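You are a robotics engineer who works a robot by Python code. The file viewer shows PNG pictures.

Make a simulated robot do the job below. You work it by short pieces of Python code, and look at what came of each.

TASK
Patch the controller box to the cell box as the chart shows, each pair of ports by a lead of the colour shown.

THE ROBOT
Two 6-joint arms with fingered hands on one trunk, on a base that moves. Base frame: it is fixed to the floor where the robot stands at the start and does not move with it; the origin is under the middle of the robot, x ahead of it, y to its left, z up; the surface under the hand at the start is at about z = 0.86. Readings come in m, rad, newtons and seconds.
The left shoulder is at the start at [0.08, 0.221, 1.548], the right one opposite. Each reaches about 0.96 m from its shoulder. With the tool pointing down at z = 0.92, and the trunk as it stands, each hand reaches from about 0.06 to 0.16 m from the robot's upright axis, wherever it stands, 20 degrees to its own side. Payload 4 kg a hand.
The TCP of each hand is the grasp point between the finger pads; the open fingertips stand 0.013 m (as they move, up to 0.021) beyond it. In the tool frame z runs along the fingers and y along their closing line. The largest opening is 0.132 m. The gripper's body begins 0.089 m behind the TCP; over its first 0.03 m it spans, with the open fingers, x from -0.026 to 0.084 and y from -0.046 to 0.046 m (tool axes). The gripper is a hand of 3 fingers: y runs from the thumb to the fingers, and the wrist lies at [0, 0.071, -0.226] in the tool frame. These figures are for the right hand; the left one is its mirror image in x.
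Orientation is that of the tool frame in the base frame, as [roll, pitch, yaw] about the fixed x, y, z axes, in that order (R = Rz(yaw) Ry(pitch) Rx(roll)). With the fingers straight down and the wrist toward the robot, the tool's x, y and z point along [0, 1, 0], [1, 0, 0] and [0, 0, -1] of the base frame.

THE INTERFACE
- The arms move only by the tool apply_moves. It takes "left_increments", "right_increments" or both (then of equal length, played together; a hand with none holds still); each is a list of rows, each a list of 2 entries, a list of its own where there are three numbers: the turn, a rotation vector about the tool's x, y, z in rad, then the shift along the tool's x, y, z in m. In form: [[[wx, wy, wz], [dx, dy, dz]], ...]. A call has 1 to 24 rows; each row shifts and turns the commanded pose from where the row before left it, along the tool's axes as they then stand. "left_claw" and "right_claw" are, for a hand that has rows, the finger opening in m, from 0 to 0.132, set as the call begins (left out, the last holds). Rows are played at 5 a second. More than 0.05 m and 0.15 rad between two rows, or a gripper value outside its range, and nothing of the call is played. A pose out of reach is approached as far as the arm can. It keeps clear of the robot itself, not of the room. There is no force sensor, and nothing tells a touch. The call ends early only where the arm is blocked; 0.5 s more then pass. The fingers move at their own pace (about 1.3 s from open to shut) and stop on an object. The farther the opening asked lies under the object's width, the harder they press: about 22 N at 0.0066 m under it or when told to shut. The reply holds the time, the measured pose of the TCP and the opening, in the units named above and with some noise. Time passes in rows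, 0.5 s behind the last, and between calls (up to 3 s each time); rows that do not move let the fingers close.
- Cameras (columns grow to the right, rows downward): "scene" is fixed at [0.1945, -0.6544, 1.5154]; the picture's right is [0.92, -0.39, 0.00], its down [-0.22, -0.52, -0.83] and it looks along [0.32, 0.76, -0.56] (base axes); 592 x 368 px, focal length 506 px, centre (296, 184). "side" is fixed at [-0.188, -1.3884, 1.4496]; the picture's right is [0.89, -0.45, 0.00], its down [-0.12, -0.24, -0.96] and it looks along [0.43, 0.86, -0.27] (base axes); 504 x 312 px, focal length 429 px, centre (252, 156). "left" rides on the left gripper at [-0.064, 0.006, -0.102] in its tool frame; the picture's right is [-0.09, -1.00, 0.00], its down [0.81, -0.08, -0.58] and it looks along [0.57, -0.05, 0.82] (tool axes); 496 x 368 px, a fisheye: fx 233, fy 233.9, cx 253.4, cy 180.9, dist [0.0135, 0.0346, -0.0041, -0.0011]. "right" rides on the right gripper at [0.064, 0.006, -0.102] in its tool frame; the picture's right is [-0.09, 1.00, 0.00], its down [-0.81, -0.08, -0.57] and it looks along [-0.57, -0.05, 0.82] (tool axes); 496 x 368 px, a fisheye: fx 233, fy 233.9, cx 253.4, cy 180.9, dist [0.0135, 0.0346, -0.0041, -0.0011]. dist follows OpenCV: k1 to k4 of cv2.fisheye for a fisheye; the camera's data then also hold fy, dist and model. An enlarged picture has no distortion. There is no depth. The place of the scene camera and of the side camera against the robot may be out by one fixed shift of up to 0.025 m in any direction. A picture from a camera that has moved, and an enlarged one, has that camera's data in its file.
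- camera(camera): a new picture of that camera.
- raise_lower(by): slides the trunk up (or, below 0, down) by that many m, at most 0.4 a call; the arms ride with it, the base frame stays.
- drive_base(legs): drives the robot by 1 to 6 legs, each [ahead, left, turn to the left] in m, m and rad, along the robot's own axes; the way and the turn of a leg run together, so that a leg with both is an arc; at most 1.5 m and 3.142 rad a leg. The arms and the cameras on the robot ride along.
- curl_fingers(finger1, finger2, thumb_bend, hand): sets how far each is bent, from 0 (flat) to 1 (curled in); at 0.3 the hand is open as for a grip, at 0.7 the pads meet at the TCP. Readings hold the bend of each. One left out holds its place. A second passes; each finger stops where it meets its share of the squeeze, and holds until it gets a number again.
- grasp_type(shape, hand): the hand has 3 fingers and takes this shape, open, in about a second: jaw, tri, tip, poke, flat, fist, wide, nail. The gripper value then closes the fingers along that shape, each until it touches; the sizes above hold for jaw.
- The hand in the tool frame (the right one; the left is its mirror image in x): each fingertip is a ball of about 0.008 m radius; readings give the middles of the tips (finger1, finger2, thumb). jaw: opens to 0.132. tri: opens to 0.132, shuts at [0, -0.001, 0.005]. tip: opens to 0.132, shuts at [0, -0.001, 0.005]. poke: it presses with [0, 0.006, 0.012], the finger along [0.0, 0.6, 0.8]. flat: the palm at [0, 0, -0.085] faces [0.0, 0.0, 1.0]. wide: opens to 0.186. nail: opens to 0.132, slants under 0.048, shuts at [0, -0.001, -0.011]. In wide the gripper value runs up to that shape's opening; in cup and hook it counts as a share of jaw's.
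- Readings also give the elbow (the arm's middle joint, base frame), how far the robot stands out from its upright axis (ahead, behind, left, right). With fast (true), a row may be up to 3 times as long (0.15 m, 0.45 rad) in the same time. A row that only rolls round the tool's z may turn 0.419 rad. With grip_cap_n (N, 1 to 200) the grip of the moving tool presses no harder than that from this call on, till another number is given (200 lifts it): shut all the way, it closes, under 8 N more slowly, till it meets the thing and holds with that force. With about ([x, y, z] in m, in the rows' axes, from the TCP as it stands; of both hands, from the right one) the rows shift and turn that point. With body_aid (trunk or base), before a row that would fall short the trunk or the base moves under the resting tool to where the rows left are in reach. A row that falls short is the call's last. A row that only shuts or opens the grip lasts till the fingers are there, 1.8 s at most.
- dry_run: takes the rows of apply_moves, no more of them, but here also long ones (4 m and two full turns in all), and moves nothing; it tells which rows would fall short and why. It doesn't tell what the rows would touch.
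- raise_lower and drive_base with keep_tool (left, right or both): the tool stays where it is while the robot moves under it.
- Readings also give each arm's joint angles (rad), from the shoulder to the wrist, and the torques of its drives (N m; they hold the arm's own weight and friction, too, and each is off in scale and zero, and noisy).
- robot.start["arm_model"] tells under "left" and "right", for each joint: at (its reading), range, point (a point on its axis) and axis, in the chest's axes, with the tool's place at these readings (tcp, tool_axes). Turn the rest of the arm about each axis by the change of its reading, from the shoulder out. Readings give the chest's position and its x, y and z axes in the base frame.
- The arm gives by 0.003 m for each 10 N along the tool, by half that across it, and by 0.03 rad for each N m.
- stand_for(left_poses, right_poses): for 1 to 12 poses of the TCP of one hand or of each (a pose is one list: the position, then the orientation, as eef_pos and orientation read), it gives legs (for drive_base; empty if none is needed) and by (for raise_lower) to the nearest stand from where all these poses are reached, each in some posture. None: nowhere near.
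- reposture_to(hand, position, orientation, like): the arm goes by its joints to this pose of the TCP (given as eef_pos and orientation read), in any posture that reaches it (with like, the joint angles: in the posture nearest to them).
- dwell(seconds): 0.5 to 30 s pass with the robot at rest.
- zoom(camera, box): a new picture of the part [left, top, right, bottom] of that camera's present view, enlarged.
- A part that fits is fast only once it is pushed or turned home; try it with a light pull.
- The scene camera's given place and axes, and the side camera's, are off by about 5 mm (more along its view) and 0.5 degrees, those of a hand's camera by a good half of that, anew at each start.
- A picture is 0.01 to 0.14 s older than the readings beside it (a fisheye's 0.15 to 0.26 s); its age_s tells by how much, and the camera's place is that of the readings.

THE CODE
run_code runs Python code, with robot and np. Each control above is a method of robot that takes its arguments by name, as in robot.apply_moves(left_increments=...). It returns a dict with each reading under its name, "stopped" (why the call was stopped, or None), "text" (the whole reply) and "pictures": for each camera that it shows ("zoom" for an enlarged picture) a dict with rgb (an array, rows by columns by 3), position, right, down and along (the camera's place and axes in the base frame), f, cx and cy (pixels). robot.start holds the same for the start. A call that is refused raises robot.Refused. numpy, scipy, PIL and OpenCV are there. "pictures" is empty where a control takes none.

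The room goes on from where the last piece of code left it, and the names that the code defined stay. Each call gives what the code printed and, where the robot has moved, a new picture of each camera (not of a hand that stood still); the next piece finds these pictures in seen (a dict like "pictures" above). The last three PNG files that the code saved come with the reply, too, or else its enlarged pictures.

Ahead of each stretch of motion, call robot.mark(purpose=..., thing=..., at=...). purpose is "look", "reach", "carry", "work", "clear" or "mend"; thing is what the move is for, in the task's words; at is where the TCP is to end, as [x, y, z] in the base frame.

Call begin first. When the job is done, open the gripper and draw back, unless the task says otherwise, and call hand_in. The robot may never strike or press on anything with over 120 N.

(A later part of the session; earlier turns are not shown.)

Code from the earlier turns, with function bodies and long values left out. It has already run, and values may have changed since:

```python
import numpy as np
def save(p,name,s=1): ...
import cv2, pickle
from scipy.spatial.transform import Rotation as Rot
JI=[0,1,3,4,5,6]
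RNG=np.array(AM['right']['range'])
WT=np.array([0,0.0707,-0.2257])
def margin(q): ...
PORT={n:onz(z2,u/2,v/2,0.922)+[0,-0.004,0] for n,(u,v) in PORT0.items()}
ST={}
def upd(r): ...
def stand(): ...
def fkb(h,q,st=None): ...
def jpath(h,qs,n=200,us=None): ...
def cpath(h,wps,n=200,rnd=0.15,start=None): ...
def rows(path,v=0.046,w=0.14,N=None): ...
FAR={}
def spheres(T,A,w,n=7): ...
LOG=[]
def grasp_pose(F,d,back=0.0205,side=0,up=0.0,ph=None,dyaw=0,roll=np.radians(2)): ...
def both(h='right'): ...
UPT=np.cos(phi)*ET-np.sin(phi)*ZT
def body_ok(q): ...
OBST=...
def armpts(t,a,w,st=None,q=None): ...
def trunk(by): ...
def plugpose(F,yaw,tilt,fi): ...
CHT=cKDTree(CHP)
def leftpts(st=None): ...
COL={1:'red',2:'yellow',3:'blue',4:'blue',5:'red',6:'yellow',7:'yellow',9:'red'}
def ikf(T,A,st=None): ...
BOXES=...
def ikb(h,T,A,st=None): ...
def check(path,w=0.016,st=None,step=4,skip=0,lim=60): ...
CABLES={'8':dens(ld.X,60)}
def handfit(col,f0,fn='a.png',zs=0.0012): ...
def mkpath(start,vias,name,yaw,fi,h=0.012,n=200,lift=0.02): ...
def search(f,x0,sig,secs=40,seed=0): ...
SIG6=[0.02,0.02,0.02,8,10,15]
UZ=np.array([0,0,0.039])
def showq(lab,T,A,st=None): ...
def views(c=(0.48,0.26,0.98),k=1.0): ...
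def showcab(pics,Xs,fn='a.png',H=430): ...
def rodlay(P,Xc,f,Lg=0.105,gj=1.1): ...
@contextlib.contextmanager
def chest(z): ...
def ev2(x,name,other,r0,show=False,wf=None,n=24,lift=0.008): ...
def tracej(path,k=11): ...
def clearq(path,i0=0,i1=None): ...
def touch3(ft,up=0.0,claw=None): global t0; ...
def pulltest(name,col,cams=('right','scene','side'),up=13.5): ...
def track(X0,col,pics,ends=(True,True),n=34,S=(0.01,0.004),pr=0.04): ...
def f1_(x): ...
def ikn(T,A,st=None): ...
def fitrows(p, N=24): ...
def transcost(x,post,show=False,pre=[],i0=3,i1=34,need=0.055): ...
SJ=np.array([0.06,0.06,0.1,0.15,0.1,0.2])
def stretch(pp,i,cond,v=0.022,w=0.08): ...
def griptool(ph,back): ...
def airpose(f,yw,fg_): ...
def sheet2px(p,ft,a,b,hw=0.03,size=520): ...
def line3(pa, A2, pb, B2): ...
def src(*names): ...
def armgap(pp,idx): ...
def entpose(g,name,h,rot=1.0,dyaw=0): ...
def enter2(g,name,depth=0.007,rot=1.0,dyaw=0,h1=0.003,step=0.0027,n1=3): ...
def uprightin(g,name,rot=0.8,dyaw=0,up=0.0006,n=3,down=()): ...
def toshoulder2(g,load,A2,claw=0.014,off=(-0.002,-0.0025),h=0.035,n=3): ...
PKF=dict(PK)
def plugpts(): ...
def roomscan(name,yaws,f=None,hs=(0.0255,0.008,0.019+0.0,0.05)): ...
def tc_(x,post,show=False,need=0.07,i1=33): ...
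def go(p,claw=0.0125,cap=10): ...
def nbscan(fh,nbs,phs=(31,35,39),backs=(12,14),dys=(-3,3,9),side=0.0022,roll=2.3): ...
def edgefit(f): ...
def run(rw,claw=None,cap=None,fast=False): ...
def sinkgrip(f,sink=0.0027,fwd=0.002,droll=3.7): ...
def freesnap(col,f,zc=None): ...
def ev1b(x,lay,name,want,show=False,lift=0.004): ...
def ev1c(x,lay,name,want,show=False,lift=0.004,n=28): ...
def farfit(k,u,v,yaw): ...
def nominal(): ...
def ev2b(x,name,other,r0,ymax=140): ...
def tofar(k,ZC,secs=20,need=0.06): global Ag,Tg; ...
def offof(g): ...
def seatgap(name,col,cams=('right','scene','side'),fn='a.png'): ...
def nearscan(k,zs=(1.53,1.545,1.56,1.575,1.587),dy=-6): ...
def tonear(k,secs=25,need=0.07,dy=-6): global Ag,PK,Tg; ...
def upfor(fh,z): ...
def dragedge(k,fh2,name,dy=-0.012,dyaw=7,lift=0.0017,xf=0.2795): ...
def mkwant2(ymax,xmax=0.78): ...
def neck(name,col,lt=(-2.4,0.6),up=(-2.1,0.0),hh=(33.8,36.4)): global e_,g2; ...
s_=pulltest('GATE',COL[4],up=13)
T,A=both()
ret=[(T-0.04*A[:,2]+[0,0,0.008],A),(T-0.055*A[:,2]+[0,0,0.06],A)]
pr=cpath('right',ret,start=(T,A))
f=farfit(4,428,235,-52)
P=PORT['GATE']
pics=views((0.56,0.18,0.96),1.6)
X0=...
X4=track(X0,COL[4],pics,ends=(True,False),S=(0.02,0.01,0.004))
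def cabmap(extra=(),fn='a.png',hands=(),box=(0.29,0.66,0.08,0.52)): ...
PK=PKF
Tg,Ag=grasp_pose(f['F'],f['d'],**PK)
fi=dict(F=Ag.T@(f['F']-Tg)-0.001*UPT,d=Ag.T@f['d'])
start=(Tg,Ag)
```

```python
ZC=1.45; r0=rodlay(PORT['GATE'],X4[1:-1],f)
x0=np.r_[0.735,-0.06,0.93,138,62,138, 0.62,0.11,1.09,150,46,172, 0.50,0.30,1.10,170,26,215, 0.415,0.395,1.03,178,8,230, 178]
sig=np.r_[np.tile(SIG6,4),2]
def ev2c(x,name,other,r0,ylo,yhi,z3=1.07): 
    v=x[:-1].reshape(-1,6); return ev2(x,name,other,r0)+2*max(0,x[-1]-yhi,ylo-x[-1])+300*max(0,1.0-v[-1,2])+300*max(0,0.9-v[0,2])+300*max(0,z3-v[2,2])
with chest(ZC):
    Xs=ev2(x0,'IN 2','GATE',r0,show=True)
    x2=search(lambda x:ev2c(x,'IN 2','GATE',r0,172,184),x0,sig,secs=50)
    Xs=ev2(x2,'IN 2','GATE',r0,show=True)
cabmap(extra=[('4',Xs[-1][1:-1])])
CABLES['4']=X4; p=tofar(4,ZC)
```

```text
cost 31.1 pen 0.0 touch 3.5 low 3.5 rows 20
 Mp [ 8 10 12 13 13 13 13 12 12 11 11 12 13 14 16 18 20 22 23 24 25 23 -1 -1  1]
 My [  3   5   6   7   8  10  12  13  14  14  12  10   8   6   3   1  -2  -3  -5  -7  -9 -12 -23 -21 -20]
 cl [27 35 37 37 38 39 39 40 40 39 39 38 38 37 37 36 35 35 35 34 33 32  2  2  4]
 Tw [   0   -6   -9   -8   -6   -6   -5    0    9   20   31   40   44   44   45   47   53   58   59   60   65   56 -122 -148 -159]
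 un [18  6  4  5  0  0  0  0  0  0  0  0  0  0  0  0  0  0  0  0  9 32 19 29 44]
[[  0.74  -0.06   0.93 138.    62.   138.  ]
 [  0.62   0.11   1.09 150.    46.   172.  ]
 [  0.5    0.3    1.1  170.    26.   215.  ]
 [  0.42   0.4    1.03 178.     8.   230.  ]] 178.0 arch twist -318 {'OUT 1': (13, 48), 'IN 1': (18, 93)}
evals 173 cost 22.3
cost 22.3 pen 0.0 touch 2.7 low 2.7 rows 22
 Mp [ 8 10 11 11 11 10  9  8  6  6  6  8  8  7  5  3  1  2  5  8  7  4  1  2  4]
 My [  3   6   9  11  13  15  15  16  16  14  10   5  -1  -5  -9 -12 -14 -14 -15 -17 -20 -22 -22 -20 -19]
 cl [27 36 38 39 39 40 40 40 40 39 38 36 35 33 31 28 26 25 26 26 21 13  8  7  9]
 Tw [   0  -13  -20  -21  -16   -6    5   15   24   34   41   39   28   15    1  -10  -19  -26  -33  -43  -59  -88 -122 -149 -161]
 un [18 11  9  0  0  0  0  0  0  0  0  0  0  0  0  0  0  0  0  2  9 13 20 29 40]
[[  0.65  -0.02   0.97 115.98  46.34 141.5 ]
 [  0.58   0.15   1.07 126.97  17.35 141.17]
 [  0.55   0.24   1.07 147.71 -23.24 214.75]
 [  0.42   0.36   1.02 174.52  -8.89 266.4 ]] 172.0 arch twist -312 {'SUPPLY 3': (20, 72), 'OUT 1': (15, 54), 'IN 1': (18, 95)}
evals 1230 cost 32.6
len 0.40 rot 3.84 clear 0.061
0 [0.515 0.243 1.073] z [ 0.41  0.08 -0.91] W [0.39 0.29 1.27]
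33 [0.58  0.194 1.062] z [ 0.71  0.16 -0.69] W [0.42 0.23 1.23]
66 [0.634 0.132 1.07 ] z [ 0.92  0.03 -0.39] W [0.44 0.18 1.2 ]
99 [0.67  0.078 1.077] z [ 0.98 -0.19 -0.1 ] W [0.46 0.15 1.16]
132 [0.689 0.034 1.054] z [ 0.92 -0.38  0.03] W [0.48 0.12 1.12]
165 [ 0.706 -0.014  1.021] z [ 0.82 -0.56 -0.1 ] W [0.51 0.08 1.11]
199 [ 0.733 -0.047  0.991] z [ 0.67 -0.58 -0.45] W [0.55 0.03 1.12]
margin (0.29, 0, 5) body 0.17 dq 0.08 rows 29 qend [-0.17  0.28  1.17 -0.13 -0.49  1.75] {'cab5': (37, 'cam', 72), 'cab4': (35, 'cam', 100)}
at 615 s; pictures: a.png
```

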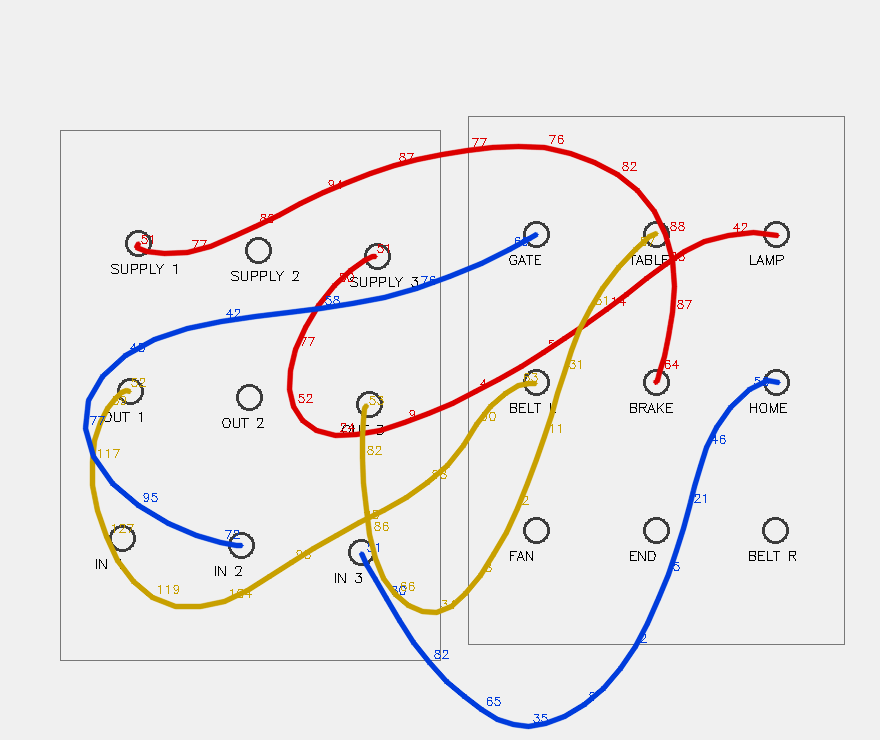

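```python
CABLES.pop('4',None); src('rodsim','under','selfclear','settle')
def simview(Xs,pp,idx,fn='a.png'):
    ims=[]
    for ax,(lo,hi) in ((lambda X:np.c_[-X[:,1],-X[:,0]],((-0.55,-0.8),(0.15,-0.2))),(lambda X:np.c_[-X[:,1],-X[:,2]],((-0.55,-1.35),(0.15,-0.75)))):
        S=1200; im=np.full((720,840,3),240,np.uint8); f_=lambda X:((ax(np.atleast_2d(X))-lo)*S).astype(np.int32)
        for k,v in PORT.items(): cv2.circle(im,tuple(f_(v)[0].tolist()),6,(60,60,60),1)
        for n_,i in enumerate(idx):
            c=cv2.applyColorMap(np.uint8([[int(255*n_/max(1,len(idx)-1))]]),cv2.COLORMAP_JET)[0,0][::-1].tolist(); cv2.polylines(im,[f_(Xs[i])],False,c,2,cv2.LINE_AA)
            t,a=pp[min(i,len(pp)-1)]; cv2.polylines(im,[f_(np.array([t,t-0.1*a[:,2],t+a@WT]))],False,c,1,cv2.LINE_AA); cv2.putText(im,str(i),tuple(f_(t)[0].tolist()),0,0.5,(0,0,0))
        ims.append(im)
    save(np.hstack(ims),fn)
with chest(ZC):
    Xs=ev2(x0,'IN 2','GATE',r0,show=True); pp=mkpath(start,x0[:-1].reshape(-1,6),'IN 2',x0[-1],fi,n=24,lift=0.008)
simview(Xs,pp,[0,6,10,14,17,20,21,22,24])
```

```text
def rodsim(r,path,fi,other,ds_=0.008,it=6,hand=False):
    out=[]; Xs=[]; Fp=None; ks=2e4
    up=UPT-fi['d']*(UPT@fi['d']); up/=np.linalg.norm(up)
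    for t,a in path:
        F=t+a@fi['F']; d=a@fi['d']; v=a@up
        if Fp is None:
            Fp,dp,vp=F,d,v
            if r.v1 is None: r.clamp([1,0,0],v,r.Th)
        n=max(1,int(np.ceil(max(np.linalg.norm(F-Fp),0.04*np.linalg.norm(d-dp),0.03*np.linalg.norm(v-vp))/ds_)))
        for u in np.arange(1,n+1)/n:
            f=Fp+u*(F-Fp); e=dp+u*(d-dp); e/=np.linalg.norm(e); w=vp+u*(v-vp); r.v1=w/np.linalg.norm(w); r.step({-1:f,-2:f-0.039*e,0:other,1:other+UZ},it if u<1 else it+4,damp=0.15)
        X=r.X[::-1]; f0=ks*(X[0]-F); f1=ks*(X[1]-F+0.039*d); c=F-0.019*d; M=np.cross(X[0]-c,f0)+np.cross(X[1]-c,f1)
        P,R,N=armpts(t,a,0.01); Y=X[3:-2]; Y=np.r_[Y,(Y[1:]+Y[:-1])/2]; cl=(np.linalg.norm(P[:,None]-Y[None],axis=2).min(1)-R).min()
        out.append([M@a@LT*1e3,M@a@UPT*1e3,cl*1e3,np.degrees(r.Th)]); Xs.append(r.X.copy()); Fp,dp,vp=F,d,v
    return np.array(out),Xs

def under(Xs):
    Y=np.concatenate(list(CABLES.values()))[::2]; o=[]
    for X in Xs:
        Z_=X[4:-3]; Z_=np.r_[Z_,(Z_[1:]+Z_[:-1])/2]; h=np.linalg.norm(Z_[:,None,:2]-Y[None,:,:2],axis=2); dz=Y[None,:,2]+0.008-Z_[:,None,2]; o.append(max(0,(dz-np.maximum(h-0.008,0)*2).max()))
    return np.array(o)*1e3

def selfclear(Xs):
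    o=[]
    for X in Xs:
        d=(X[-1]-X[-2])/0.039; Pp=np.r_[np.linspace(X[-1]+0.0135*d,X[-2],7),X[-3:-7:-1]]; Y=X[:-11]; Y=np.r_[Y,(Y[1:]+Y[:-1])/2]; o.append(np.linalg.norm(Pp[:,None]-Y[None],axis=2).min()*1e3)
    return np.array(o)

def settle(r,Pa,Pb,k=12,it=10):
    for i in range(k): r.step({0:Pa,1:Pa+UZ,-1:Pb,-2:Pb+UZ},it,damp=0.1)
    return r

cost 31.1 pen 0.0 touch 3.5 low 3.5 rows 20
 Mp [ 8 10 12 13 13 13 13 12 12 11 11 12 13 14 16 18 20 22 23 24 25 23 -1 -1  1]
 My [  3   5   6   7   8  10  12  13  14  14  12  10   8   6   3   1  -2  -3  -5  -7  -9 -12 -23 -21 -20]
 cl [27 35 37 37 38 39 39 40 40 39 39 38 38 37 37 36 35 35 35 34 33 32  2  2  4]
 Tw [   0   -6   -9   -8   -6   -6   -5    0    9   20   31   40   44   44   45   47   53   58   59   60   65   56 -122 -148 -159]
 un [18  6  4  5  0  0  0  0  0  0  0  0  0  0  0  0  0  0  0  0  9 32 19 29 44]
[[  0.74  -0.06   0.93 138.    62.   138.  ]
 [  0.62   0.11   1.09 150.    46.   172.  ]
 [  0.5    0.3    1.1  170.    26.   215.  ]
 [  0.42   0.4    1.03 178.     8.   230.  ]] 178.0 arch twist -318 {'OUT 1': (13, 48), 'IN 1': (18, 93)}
at 615 s; pictures: a.png
```

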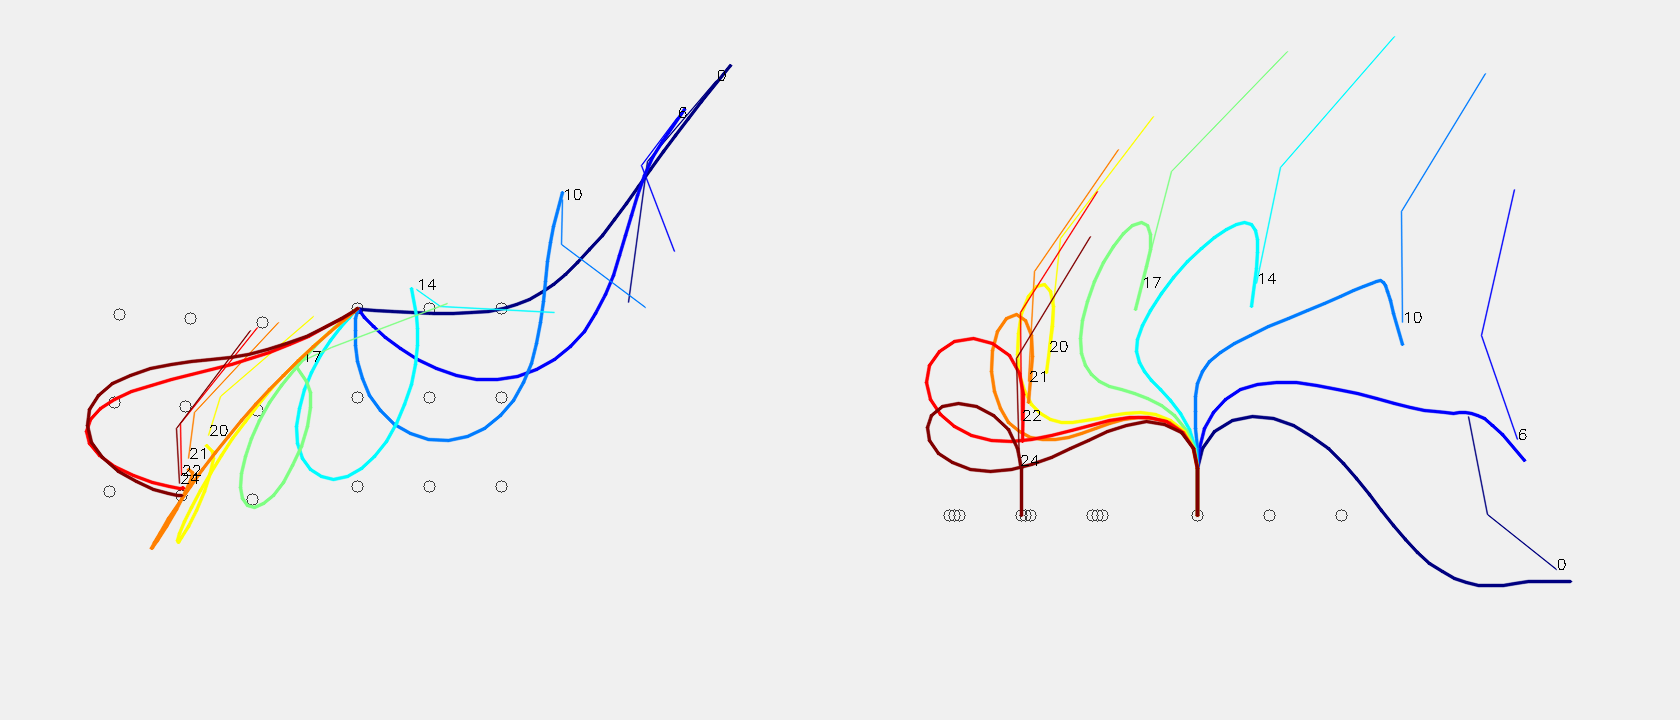

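```python
ZC=1.44
x0=np.r_[0.73,-0.04,0.94,140,62,140, 0.65,0.17,1.07,160,42,185, 0.56,0.39,1.07,170,25,255, 0.44,0.43,1.04,185,15,290, 0.395,0.405,1.01,195,5,290, 195]
with chest(ZC):
    Xs=ev2(x0,'IN 2','GATE',r0,show=True,n=28); pp=mkpath(start,x0[:-1].reshape(-1,6),'IN 2',x0[-1],fi,n=28,lift=0.008)
    print(check(mkpath(start,x0[:-1].reshape(-1,6),'IN 2',x0[-1],fi,lift=0.008),st=stand()))
simview(Xs,pp,[0,6,10,14,17,20,23,25,28]); cabmap(extra=[('4',Xs[-1][1:-1])],fn='b.png',hands=[pp[-1]])
```

```text
cost 37.5 pen 0.0 touch 2.7 low 9.5 rows 21
 Mp [ 8 10 12 13 13 13 13 12 11 11 10  9  9  9  9 10 12 14 16 18 20 22 23 24 25 25 24 24 23]
 My [ 3  5  6  8  9 10 12 14 15 16 16 14 13 10  7  4  0 -3 -5 -4 -4 -3 -1  0  0 -2 -3 -3 -2]
 cl [27 35 37 38 38 39 39 40 40 40 40 39 39 38 37 36 35 34 34 35 35 36 37 38 38 37 37 37 37]
 Tw [  0  -9 -15 -17 -15 -12 -10  -6   2  13  26  40  53  62  69  73  77  82  93 104 110 118 132 144 147 145 143 147 151]
 un [18  4 11  5  1  0  0  0  0  0  0  0  0  0  0  0  0  0  0  0  0  0  0 14 25 42 58 78 94]
[[  0.73  -0.04   0.94 140.    62.   140.  ]
 [  0.65   0.17   1.07 160.    42.   185.  ]
 [  0.56   0.39   1.07 170.    25.   255.  ]
 [  0.44   0.43   1.04 185.    15.   290.  ]
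 [  0.4    0.4    1.01 195.     5.   290.  ]] 195.0 arch twist 385 {'OUT 3': (19, 39), 'IN 3': (15, 8)}
margin (0.11, 184, 5) body 0.24 dq 0.09 rows 22 qend [-0.76  0.79  0.75  0.92 -1.81  1.9 ] {'cell': (37, 'flange', 0), 'ctrl': (21, 'B0', 199), 'chart': (59, 'ball', 0), 'table': (-1, 'T0', 0), 'left': (35, 'cam', 199), 'face': (54, 'T2', 48), 'leftarm': (6, 'wrist', 144), 'cab8': (37, 'A0', 199), 'cab9': (8, 'B2', 199), 'cab7': (20, 'A2', 199), 'cab6': (7, 'T2', 192), 'cab5': (42, 'cam', 199)}
at 615 s; pictures: a.png, b.png
```

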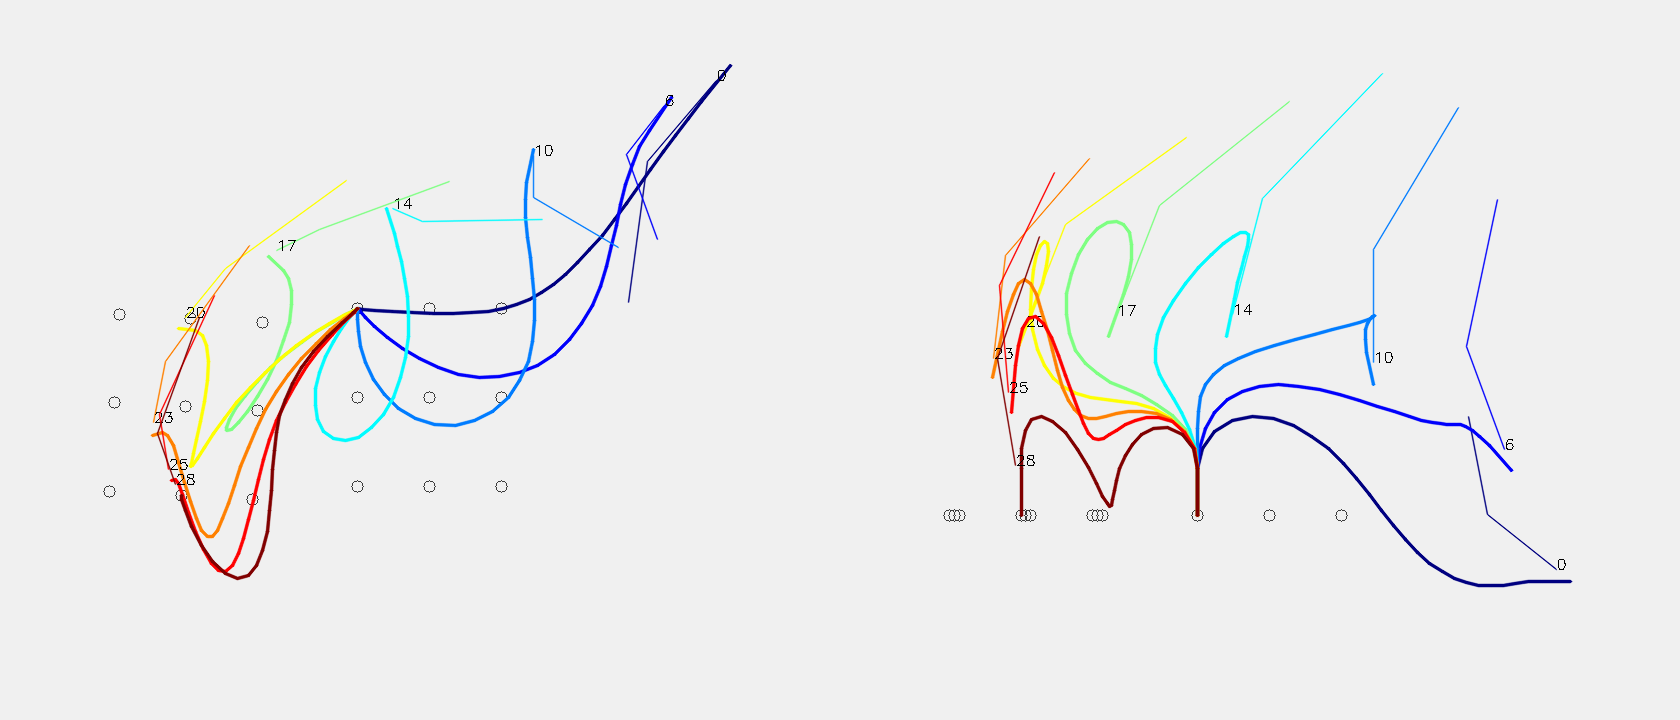

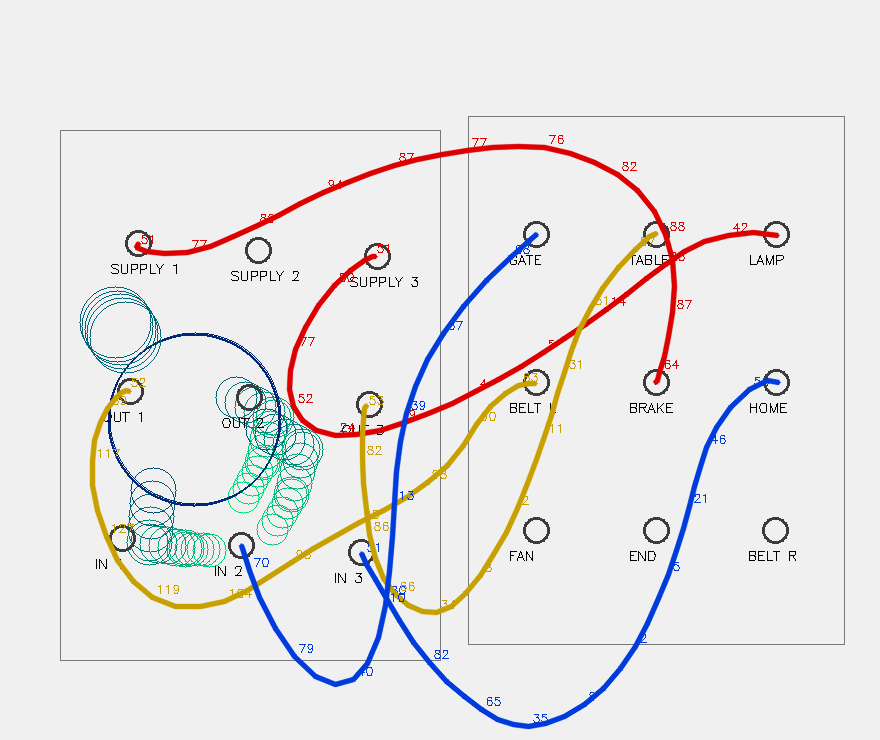

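```python
print(RNG.T.round(2), stand())
for z in (1.50,1.52,1.547):
    with chest(z):
        for dy in (0,-6,-12):
            t,a=grasp_pose(f['F'],f['d'],**dict(PKF,dyaw=np.radians(dy))); showq('%.3f dy %d'%(z,dy),t,a); showq('     +25mm',t+[0,0,0.025],a)
BR=1
for z in (1.50,1.547):
    with chest(z):
        for yw in (-15,0,15,30,45): showq('%.3f ins %d'%(z,yw),*plugpose(PORT['IN 2']+[0,0,0.01],yw,0,fi))
BR=-1
roomscan('IN 2',range(-15,75,15))
```

```text
[[-1.87 -1.15  0.    0.03 -2.86 -2.01 -3.  ]
 [ 1.87  2.16  0.    2.57  2.86  2.01  3.  ]] (0.0051, 0.1657, 0.002, 1.5471)
1.500 dy 0             F [-0.17  0.37  0.82  2.89  0.24 -1.25] m-0.03 b0.27  N [-0.17  0.37  0.82 -0.25 -0.24  1.89] m0.47 b0.27
     +25mm             F [-0.17  0.33  0.97  2.96  0.34 -1.33] m-0.10 b0.25  N [-0.17  0.33  0.97 -0.18 -0.34  1.81] m0.62 b0.25
1.500 dy -6            F [-0.2   0.43  0.74  2.47  0.28 -0.76] m0.39 b0.28  N [-0.2   0.43  0.74 -0.67 -0.28  2.38] m0.39 b0.28
     +25mm             F [-0.2   0.37  0.9   2.65  0.37 -0.95] m0.21 b0.27  N [-0.2   0.37  0.9  -0.49 -0.37  2.19] m0.55 b0.27
1.500 dy -12           F [-0.23  0.5   0.62  2.17  0.34 -0.38] m0.27 b0.31  N [-0.23  0.5   0.62 -0.98 -0.34  2.76] m0.24 b0.31
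     +25mm             F [-0.23  0.43  0.81  2.41  0.42 -0.64] m0.45 b0.29  N [-0.23  0.43  0.81 -0.73 -0.42  2.5 ] m0.46 b0.29
1.520 dy 0             F [-0.17  0.43  0.66  2.72  0.15 -1.08] m0.14 b0.29  N [-0.17  0.43  0.66 -0.42 -0.15  2.06] m0.31 b0.29
     +25mm             F [-0.17  0.36  0.85  2.91  0.26 -1.27] m-0.05 b0.26  N [-0.17  0.36  0.85 -0.23 -0.26  1.87] m0.50 b0.26
1.520 dy -6            F [-0.2   0.5   0.55  2.1   0.2  -0.38] m0.20 b0.31  N [-0.2   0.5   0.55 -1.04 -0.2   2.76] m0.20 b0.31
     +25mm             F [-0.2   0.41  0.77  2.52  0.29 -0.81] m0.34 b0.28  N [-0.2   0.41  0.77 -0.62 -0.29  2.33] m0.42 b0.28
1.520 dy -12           F [-0.23  0.63  0.3   1.59  0.28  0.22] m-0.05 b0.34  N [-0.23  0.63  0.3  -1.55 -0.28 -2.92] m-0.05 b0.34
     +25mm             F [-0.23  0.48  0.66  2.23  0.35 -0.45] m0.31 b0.30  N [-0.23  0.48  0.66 -0.91 -0.35  2.69] m0.31 b0.30
1.547 dy 0             
     +25mm             F [-0.17  0.43  0.65  2.69  0.13 -1.05] m0.18 b0.29  N [-0.17  0.43  0.65 -0.46 -0.13  2.1 ] m0.30 b0.29
1.547 dy -6            
     +25mm             F [-0.2   0.51  0.53  2.03  0.19 -0.31] m0.18 b0.31  N [-0.2   0.51  0.53 -1.11 -0.19  2.83] m0.17 b0.31
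1.547 dy -12           
     +25mm             
1.500 ins -15          F [-1.24  0.58  0.9   2.35  2.04  2.63] m-0.04 b0.18  N [-1.24  0.58  0.9  -0.79 -2.04 -0.51] m-0.04 b0.18
1.500 ins 0            F [-1.25  0.44  1.13  2.24  1.91  2.38] m0.09 b0.16  N [-1.25  0.44  1.13 -0.91 -1.91 -0.76] m0.09 b0.16
1.500 ins 15           F [-1.24  0.31  1.31  2.19  1.73  2.17] m0.27 b0.15  N [-1.24  0.31  1.31 -0.95 -1.73 -0.98] m0.27 b0.15
1.500 ins 30           F [-1.21  0.21  1.46  2.2   1.52  1.96] m0.49 b0.14  N [-1.21  0.21  1.46 -0.94 -1.52 -1.18] m0.49 b0.14
1.500 ins 45           F [-1.16  0.13  1.57  2.27  1.29  1.75] m0.59 b0.13  N [-1.16  0.13  1.57 -0.87 -1.29 -1.39] m0.71 b0.13
1.547 ins -15          F [-1.24  0.64  0.64  2.41  1.9   2.78] m0.10 b0.18  N [-1.24  0.64  0.64 -0.74 -1.9  -0.36] m0.10 b0.18
1.547 ins 0            F [-1.25  0.47  0.94  2.27  1.81  2.51] m0.19 b0.16  N [-1.25  0.47  0.94 -0.87 -1.81 -0.63] m0.19 b0.16
1.547 ins 15           F [-1.24  0.33  1.15  2.2   1.65  2.28] m0.36 b0.15  N [-1.24  0.33  1.15 -0.94 -1.65 -0.86] m0.36 b0.15
1.547 ins 30           F [-1.21  0.22  1.31  2.19  1.44  2.08] m0.57 b0.14  N [-1.21  0.22  1.31 -0.95 -1.44 -1.06] m0.57 b0.14
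1.547 ins 45           F [-1.16  0.13  1.42  2.24  1.2   1.86] m0.63 b0.13  N [-1.16  0.13  1.42 -0.91 -1.2  -1.28] m0.71 b0.13
-15 m-0.03 {'8': (12, 'T2'), '6': (-10, 'A2')}
0 m0.10 {'8': (8, 'T2'), '7': (9, 'T2'), '6': (-10, 'T1')}
15 m0.28 {'8': (12, 'T2'), '7': (5, 'T2'), '6': (-13, 'T2')}
30 m0.48 {'8': (10, 'cam'), '7': (6, 'T2'), '6': (-12, 'T2')}
45 m0.71 {'8': (-3, 'cam'), '7': (7, 'T2'), '6': (-4, 'T2')}
60 m0.79 {'8': (14, 'cam'), '7': (12, 'T2'), '6': (6, 'T2')}
at 615 s; pictures: none, as the robot has not moved
```

```python
BR=1; ZC=1.485; PK=dict(PKF,dyaw=np.radians(-8))
Tg,Ag=grasp_pose(f['F'],f['d'],**PK); fi=dict(F=Ag.T@(f['F']-Tg)-0.001*UPT,d=Ag.T@f['d']); start=(Tg,Ag)
x0=np.r_[0.68,-0.09,0.94,112,66,115, 0.50,-0.02,1.04,65,52,75, 0.37,0.16,1.09,35,40,25, 0.345,0.34,1.08,22,22,-15, 0.385,0.39,1.02,20,5,-30, 20]
sig=np.r_[np.tile(SIG6,5),2]
with chest(ZC):
    showq('pick',Tg,Ag); showq('+25',Tg+[0,0,0.025],Ag)
    Xs=ev2(x0,'IN 2','GATE',r0,show=True,n=28); pp=mkpath(start,x0[:-1].reshape(-1,6),'IN 2',x0[-1],fi,n=28,lift=0.008)
    for t,a in pp[::3]:
        q=ikb('right',t,a,stand()); print(t.round(3),None if q is None else (q[JI].round(2),round(margin(q),2),round(body_ok(q),2)))
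simview(Xs,pp,[0,6,10,14,17,20,23,25,28]); cabmap(extra=[('4',Xs[-1][1:-1])],fn='b.png',hands=[pp[-1]],box=(0.26,0.63,0.08,0.52))
```

```text
pick                   F [-0.21  0.41  0.81  2.5   0.35 -0.77] m0.36 b0.28  N [-0.21  0.41  0.81 -0.64 -0.35  2.37] m0.46 b0.28
+25                    F [-0.21  0.37  0.96  2.63  0.44 -0.92] m0.23 b0.27  N [-0.21  0.37  0.96 -0.51 -0.44  2.22] m0.61 b0.27
cost 224.8 pen 205.4 touch 2.7 low 0.0 rows 24
 Mp [ 8 10 11 12 12 12 11  9  7  4  2  0 -1  0  1  2  2  3  4  5  6  8 10 10 11 10  8  5  2]
 My [ 3  5  7  9 10 11 13 15 16 16 15 12  7  0 -5 -6 -4 -3 -1  1  3  4  4  5  6  7  8  9  8]
 cl [30 39 41 41 41 41 40 39 38 37 37 37 34 31 32 34 35 37 39 42 42 43 43 43 43 43 42 41 41]
 Tw [   0   -8  -13  -15  -15  -14  -15  -16  -12   -3    9   22   34   39   30   16    2  -13  -27  -41  -54  -67  -81  -91  -98 -105 -116 -131 -143]
 un [18  4 12  7  2  0  0  0  0  0  0  0  0  0  0  0  0  0  0  0  0  0  0  0  0  0  0  0  0]
[[  0.68  -0.09   0.94 112.    66.   115.  ]
 [  0.5   -0.02   1.04  65.    52.    75.  ]
 [  0.37   0.16   1.09  35.    40.    25.  ]
 [  0.34   0.34   1.08  22.    22.   -15.  ]
 [  0.38   0.39   1.02  20.     5.   -30.  ]] 20.0 arch twist -160 {'SUPPLY 2': (10, 161), 'SUPPLY 3': (17, 139)}
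[ 0.734 -0.047  0.876] (array([-0.21,  0.41,  0.81,  2.5 ,  0.35, -0.77]), np.float64(0.36), np.float64(0.28))
[ 0.703 -0.065  0.923] (array([-0.19,  0.36,  1.16,  2.8 ,  0.77, -0.83]), np.float64(0.06), np.float64(0.26))
[ 0.658 -0.072  0.966] (array([-0.17,  0.35,  1.39,  2.86,  1.12, -0.63]), np.float64(-0.0), np.float64(0.26))
[ 0.582 -0.044  1.011] (array([-0.24,  0.25,  1.68,  2.75,  1.39, -0.26]), np.float64(0.12), np.float64(0.23))
[ 0.506 -0.011  1.055] (array([-0.32,  0.19,  1.93,  2.64,  1.69,  0.06]), np.float64(0.22), np.float64(0.2))
[0.44  0.07  1.083] (array([-0.46,  0.21,  2.04,  2.6 ,  1.99,  0.44]), np.float64(0.01), np.float64(0.2))
[0.379 0.159 1.106] (array([-0.63,  0.22,  2.13,  2.64,  2.24,  0.88]), np.float64(-0.23), np.float64(0.2))
[0.354 0.273 1.101] (array([-0.88,  0.22,  2.12,  2.65,  2.16,  1.4 ]), np.float64(-0.16), np.float64(0.17))
[0.363 0.362 1.063] (array([-1.1 ,  0.22,  1.91,  2.46,  1.92,  1.78]), np.float64(0.09), np.float64(0.15))
[0.378 0.394 0.962] (array([-1.2 ,  0.22,  1.55,  2.28,  1.66,  2.07]), np.float64(0.35), np.float64(0.14))
at 615 s; pictures: a.png, b.png
```

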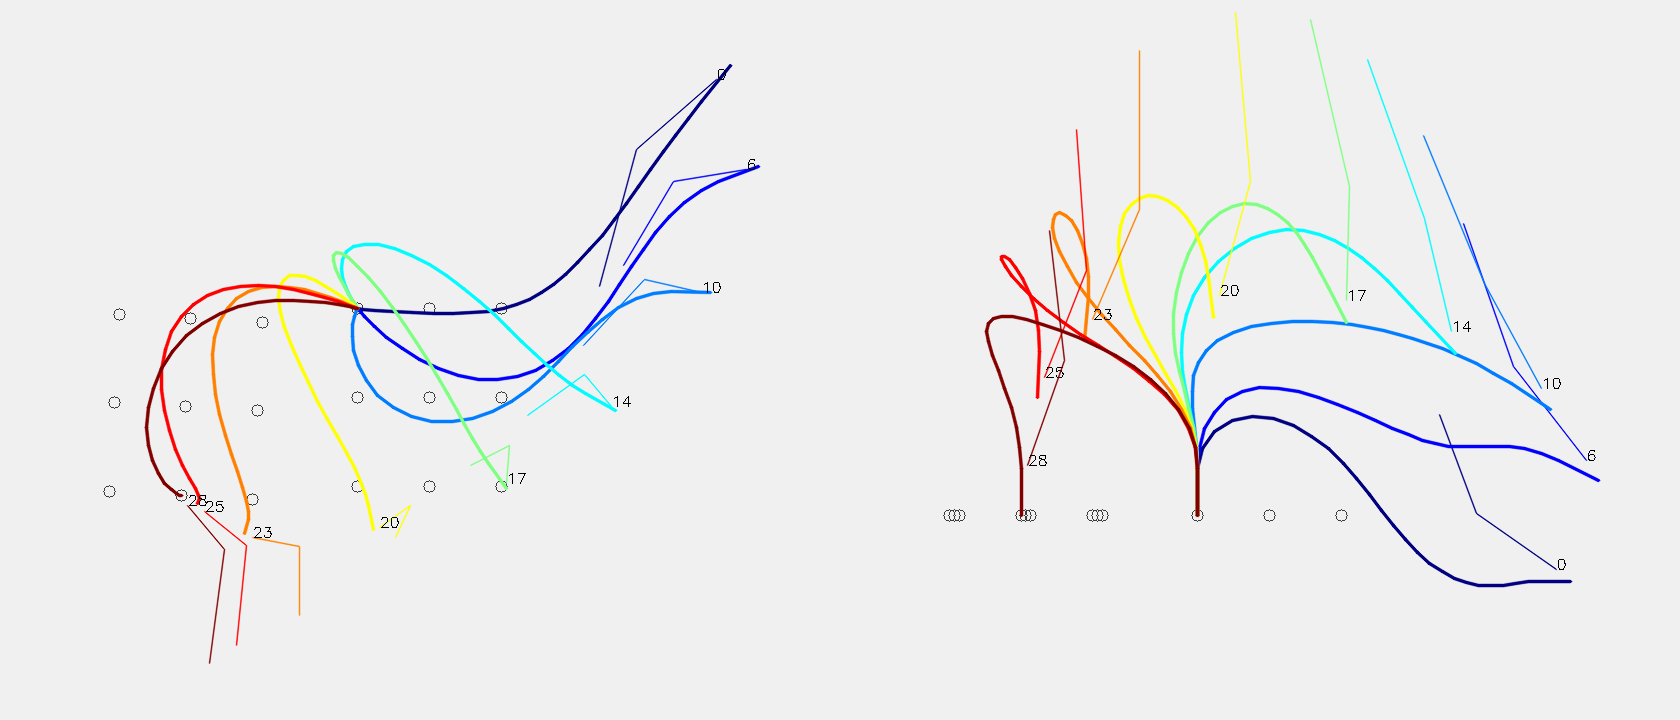

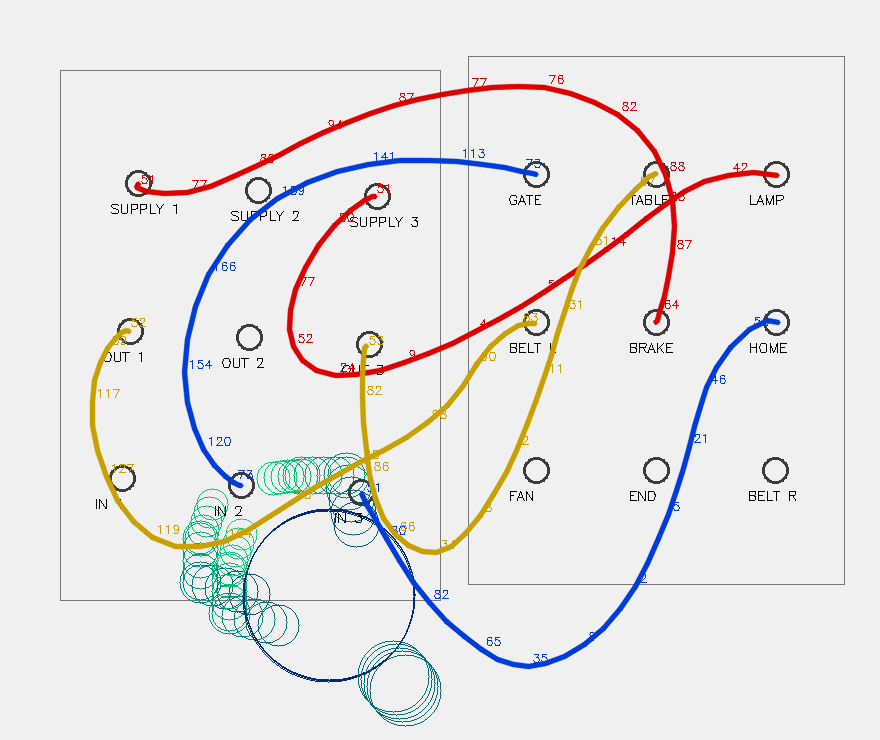

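```python
x0=np.r_[0.68,-0.09,0.93,100,68,108, 0.52,-0.02,1.04,58,48,70, 0.43,0.15,1.08,32,24,10, 0.40,0.33,1.08,24,16,-30, 0.393,0.39,1.03,22,4,-30, 22]
def ev2d(x,show=False):
    v=x[:-1].reshape(-1,6); 
    if show: return ev2(x,'IN 2','GATE',r0,show=True,n=28)
    return ev2(x,'IN 2','GATE',r0,n=28)+2*max(0,x[-1]-32,14-x[-1])+300*max(0,1.02-v[-1,2])+300*max(0,0.91-v[0,2])+300*max(0,1.06-v[2,2])+300*max(0,1.06-v[3,2])+300*max(0,0.385-v[-1,0])
with chest(ZC):
    Xs=ev2d(x0,True); x2=search(ev2d,x0,sig,secs=80); Xs=ev2d(x2,True)
    pp=mkpath(start,x2[:-1].reshape(-1,6),'IN 2',x2[-1],fi,n=28,lift=0.008)
    for t,a in pp[::3]:
        q=ikb('right',t,a,stand()); print(t.round(3),None if q is None else (q[JI].round(2),round(margin(q),2),round(body_ok(q),2)))
```

```text
cost 27.3 pen 7.7 touch 2.7 low 0.0 rows 25
 Mp [ 8  9 11 11 12 12 11  9  7  3  0 -2  1  4  5  6  6  7  7  7  7  8  9 10 11 11  9  5  2]
 My [ 3  5  7  9 11 12 13 15 17 17 14  8 -2 -8 -9 -8 -8 -7 -7 -6 -4  0  2  4  5  7  8  9  8]
 cl [30 38 41 41 40 40 39 38 37 36 36 34 32 38 38 39 39 39 39 40 40 41 42 43 43 43 42 41 41]
 Tw [   0   -6  -11  -14  -15  -13  -13  -14  -10    4   25   50   67   60   48   36   22    8   -6  -22  -38  -52  -67  -81  -92 -103 -116 -132 -144]
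 un [18  7 10 10  7  2  0  0  0  0  0  0  0  0  0  0  0  0  0  0  0  0  0  0  0  0  0  0  0]
[[  0.68  -0.09   0.93 100.    68.   108.  ]
 [  0.52  -0.02   1.04  58.    48.    70.  ]
 [  0.43   0.15   1.08  32.    24.    10.  ]
 [  0.4    0.33   1.08  24.    16.   -30.  ]
 [  0.39   0.39   1.03  22.     4.   -30.  ]] 22.0 arch twist -162 {'SUPPLY 2': (9, 160), 'SUPPLY 3': (17, 139)}
evals 264 cost 18.8
cost 18.8 pen 0.0 touch 2.7 low 0.0 rows 26
 Mp [ 8  9  9  9  9  8  7  5  4  2  1  0  1  2  4  6  7  7  7  7  8  9  9 10 10  9  7  5  2]
 My [ 3  6  8 10 13 15 17 18 18 18 16 13  9  5  1  0  0  1  2  4  5  6  7  7  7  7  8  9  8]
 cl [30 37 40 40 40 39 38 37 36 36 36 37 38 39 41 42 42 42 42 42 42 42 42 43 43 43 42 41 41]
 Tw [   0   -7  -10  -12  -12  -13  -13   -9   -1   11   25   40   51   55   48   35   21    6  -11  -28  -47  -65  -79  -93 -107 -114 -119 -131 -142]
 un [18  8 15 12  3  2  0  0  0  0  0  0  0  0  0  0  0  0  0  0  0  0  0  0  0  0  0  0  0]
[[  0.67  -0.08   0.91  99.37  75.96 127.36]
 [  0.5   -0.06   1.03  51.27  43.29  80.5 ]
 [  0.43   0.11   1.07  28.24  15.58  48.54]
 [  0.4    0.33   1.06  13.74  10.38 -31.67]
 [  0.44   0.41   1.02   6.63 -13.13  23.19]] 19.0 arch twist -159 {'SUPPLY 2': (10, 161), 'SUPPLY 3': (17, 141)}
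[ 0.734 -0.047  0.876] (array([-0.21,  0.41,  0.81,  2.5 ,  0.35, -0.77]), np.float64(0.36), np.float64(0.28))
[ 0.682 -0.062  0.913] (array([-0.18,  0.18,  1.3 ,  2.75,  0.47, -0.69]), np.float64(0.11), np.float64(0.2))
[ 0.623 -0.066  0.953] (array([-0.19,  0.05,  1.63,  2.69,  0.7 , -0.3 ]), np.float64(0.17), np.float64(0.16))
[ 0.559 -0.061  1.001] (array([-0.22,  0.02,  1.9 ,  2.64,  1.09,  0.02]), np.float64(0.23), np.float64(0.14))
[ 0.497 -0.041  1.047] (array([-0.24,  0.  ,  2.12,  2.63,  1.46,  0.3 ]), np.float64(0.23), np.float64(0.14))
[0.447 0.056 1.079] (array([-0.45, -0.02,  2.29,  2.57,  1.7 ,  0.78]), np.float64(0.28), np.float64(0.12))
[0.415 0.176 1.088] (array([-0.75,  0.03,  2.25,  2.45,  1.86,  1.28]), np.float64(0.14), np.float64(0.13))
[0.402 0.309 1.076] (array([-1.01,  0.18,  2.  ,  2.39,  1.92,  1.75]), np.float64(0.08), np.float64(0.15))
[0.422 0.4   1.037] (array([-1.18,  0.3 ,  1.59,  2.15,  1.76,  2.18]), np.float64(0.24), np.float64(0.15))
[0.378 0.394 0.962] (array([-1.2 ,  0.23,  1.54,  2.28,  1.67,  2.08]), np.float64(0.34), np.float64(0.14))
at 615 s; pictures: none, as the robot has not moved
```

```python
CABLES['4']=X4; dz=stand()[3]-ZC; H=(Tg+[0,0,0.03+dz],Ag); qh=ikf(*H); qa=np.array(ST['right_joint angles']); print(qa[JI].round(2),qh[JI].round(2))
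def jline(qa,qb,n=60): return [fkb('right',qa+u*(qb-qa))[:2] for u in np.linspace(0,1,n)]
def jcheck(qa,qb,n=60):
    o={}; Ts=[]; LP=leftpts()
    for i,u in enumerate(np.linspace(0,1,n)):
        q=qa+u*(qb-qa); t,a,_,_=fkb('right',q); P_,R_,N_=armpts(t,a,0.014,None,q); Ts.append(t)
        cs={k:np.linalg.norm(np.maximum(np.maximum(np.array(lo)-P_,P_-hi),0),axis=1)-R_ for k,(lo,hi) in OBST.items()}; cs['face']=CHT.query(P_)[0]-R_; cs['leftarm']=np.linalg.norm(P_[:,None]-LP[None],axis=2).min(1)-R_-0.08
        for k,X in CABLES.items(): cs['cab'+k]=np.linalg.norm(P_[:,None]-X[None],axis=2).min(1)-R_
        for k,c in cs.items():
            j=c.argmin()
            if k not in o or c[j]*1e3<o[k][0]: o[k]=(round(float(c[j])*1e3),str(N_[j]),i)
    Ts=np.array(Ts); u=(Ts[-1]-Ts[0])/np.linalg.norm(Ts[-1]-Ts[0]); print('off line %.3f zmin %.3f'%(np.linalg.norm(np.cross(Ts-Ts[0],u),axis=1).max(),Ts[:,2].min()),{k:v for k,v in o.items() if v[0]<80}); return Ts
print(jcheck(qa,qh)[::6].round(3))
```

```text
[-0.84  0.23  1.69 -0.94 -1.72 -1.37] [-0.21  0.36  0.98  2.65  0.45 -0.94]
off line 0.251 zmin 0.968 {'left': (64, 'B0', 23), 'face': (12, 'T1', 50), 'cab9': (21, 'T0', 10), 'cab7': (55, 'B0', 8), 'cab6': (50, 'cam', 15), 'cab5': (33, 'T0', 13), 'cab4': (55, 'T0', 3)}
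[[0.51  0.245 1.075]
 [0.511 0.313 1.042]
 [0.507 0.377 1.045]
 [0.517 0.422 1.081]
 [0.551 0.433 1.14 ]
 [0.611 0.4   1.196]
 [0.684 0.323 1.225]
 [0.748 0.215 1.211]
 [0.782 0.099 1.15 ]
 [0.773 0.002 1.055]]
at 615 s; pictures: none, as the robot has not moved
```

```python
def flipcost(x,qh,show=False,need=0.06):
    qv,qs_=np.insert(x[:6],2,0),np.insert(x[6:],2,0); p1=jpath('right',[qv,qs_],24); p2=jline(qs_,qh,20); p=p1+p2; Ts=np.array([t for t,_ in p]); ln=np.linalg.norm(np.diff(Ts,axis=0),axis=1).sum()
    Rs=Rot.from_matrix([a for _,a in p]); rot=(Rs[:-1].inv()*Rs[1:]).magnitude().sum(); c1=clearq(p1,2); c2=clearq(p2); T2=np.array([t for t,_ in p2]); sink=min(T2[0,2],T2[-1,2])-T2[:,2].min()
    lim=sum(max(0,0.1-margin(q))+max(0,0.08-body_ok(q)) for q in (qv,qs_))+max(0,0.35-abs(qs_[5]))+max(0,0.35-abs(qv[5]))
    if show: print('len %.2f rot %.2f clear %.3f %.3f sink %.3f'%(ln,rot,c1,c2,sink)); return qv,qs_
    return ln/0.03+rot/0.2+max(0,need-c1)*600+max(0,need+0.015-c2)*900+lim*100+max(0,sink-0.02)*500
x0=np.r_[-0.5,0.25,1.6,-0.8,-1.3,-1.3, -0.15,0.25,1.35,-0.4,-0.55,-1.2]
xf=search(lambda x:flipcost(x,qh),x0,np.tile(SJ,2),secs=30); qv,qs_=flipcost(xf,qh,True); print(qs_[JI].round(2))
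p=jpath('right',[qv,qs_],200); tracej(p,6); print(check(p)); print(jcheck(qs_,qh)[::8].round(3))
```

```text
evals 1665 cost 44.9
len 0.49 rot 4.19 clear 0.061 0.067 sink 0.000
[-0.21 -0.08  1.5   0.49 -0.35  0.15]
0 [0.515 0.243 1.074] z [ 0.41  0.08 -0.91] W [0.39 0.28 1.27]
39 [0.565 0.178 1.072] z [ 0.58  0.21 -0.79] W [0.42 0.2  1.26]
79 [0.599 0.14  1.069] z [ 0.73  0.33 -0.6 ] W [0.43 0.13 1.24]
119 [0.62  0.131 1.066] z [ 0.84  0.4  -0.36] W [0.44 0.08 1.2 ]
159 [0.637 0.117 1.065] z [ 0.94  0.34 -0.07] W [0.43 0.04 1.15]
199 [0.643 0.051 1.048] z [ 0.99 -0.03  0.11] W [0.41 0.02 1.08]
margin (0.29, 0, 5) body 0.11 dq 0.05 rows 22 qend [-0.21 -0.08  1.5   0.49 -0.35  0.15] {'cab5': (48, 'B0', 40), 'cab4': (32, 'T2', 172)}
off line 0.075 zmin 0.968 {'cell': (75, 'T2', 0), 'face': (66, 'T2', 59), 'cab8': (71, 'ball', 0), 'cab9': (66, 'ball', 2), 'cab4': (41, 'T2', 0)}
[[ 0.643  0.051  1.048]
 [ 0.668  0.047  1.067]
 [ 0.69   0.03   1.079]
 [ 0.71   0.006  1.08 ]
 [ 0.724 -0.02   1.069]
 [ 0.734 -0.042  1.047]
 [ 0.737 -0.054  1.016]
 [ 0.735 -0.052  0.981]]
at 615 s; pictures: none, as the robot has not moved
```

```python
robot.mark(purpose='reach',thing='blue lead: other plug',at=Tg.tolist())
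rw=rows(p,v=0.046,w=0.14); print(len(rw)); assert 'every row is in reach' in robot.dry_run(right_increments=rw)['text']
run(rw,claw=0.0125,cap=10); qn=np.array(ST['right_joint angles']); print(qn[JI].round(2)); assert np.abs(qn-qs_).max()<0.2
jcheck(qn,qh)
eul=lambda A:Rot.from_matrix(A).as_euler('xyz').tolist()
r=upd(robot.reposture_to(hand='right',position=H[0].tolist(),orientation=eul(H[1]),like=qh.tolist())); LOG.append(r); print(r['stopped'],r['time'],ST['right_joint angles'],ST['right_eef_pos'],H[0],stand())
T,A=both(); assert r['stopped'] is None and ST['right_joint angles'][5]>0 and np.linalg.norm(T-H[0])<0.008
trunk(float(Tg[2]+0.024-T[2])); print(ST['right_eef_pos'],stand(),ST['right_joint angles'])
fh=handfit(COL[4],FAR[4])
```

```text
22
[-0.22 -0.09  1.51  0.49 -0.35  0.15]
off line 0.074 zmin 0.970 {'face': (67, 'T2', 59), 'cab8': (72, 'ball', 0), 'cab9': (69, 'ball', 2), 'cab4': (43, 'T2', 0)}
None 623.6 [-0.218, 0.344, 0.0, 1.012, 2.646, 0.461, -0.937] [0.7336, -0.0484, 0.9663] [ 0.7336 -0.0475  0.9678] (0.0054, 0.1634, 0.002, 1.5488)
[0.7351, -0.0478, 0.9004] (0.0053, 0.1633, 0.002, 1.4803) [-0.218, 0.346, 0.0, 1.012, 2.648, 0.461, -0.937]
plug [ 0.7447 -0.0546  0.8648] yaw -39.5 [(36, 46)] rel [ 13.05  -2.48 -27.83]
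at 625 s; pictures: scene, right, left, side, a.png
```

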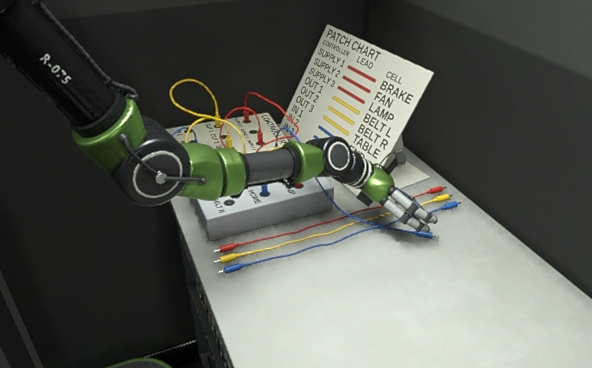

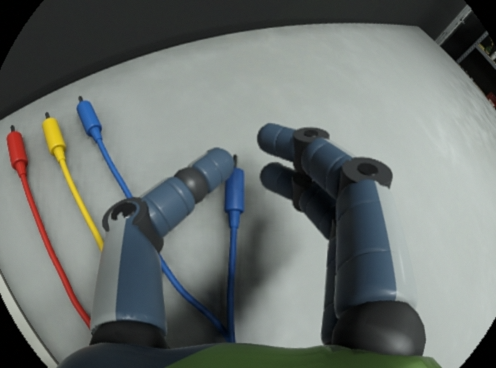

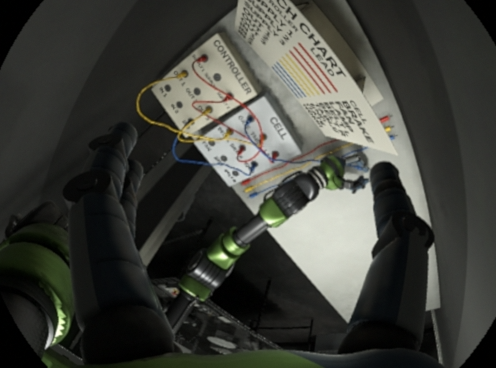

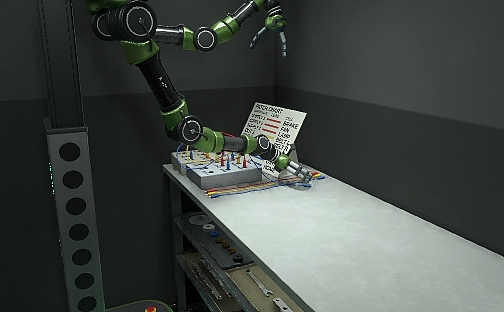

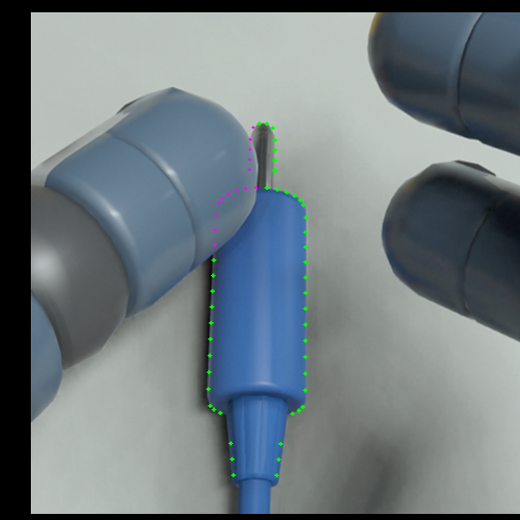

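```python
touch3(fh,up=0.0); fh2=handfit(COL[4],fh); print(ST['right_joint angles'])
```

```text
force [ 3.  -1.7  2.3] z 0.8754 cmd 0.8743 tips [[0.5, 15.7, -0.0], [0.1, -15.1, -0.2]]
plug [ 0.7453 -0.0543  0.8647] yaw -39.4 [(39, 53)] rel [15.46 -2.08 -2.82]
[-0.23, 0.389, 0.0, 0.864, 2.485, 0.382, -0.757]
at 627 s; pictures: scene, right, side, a.png
```

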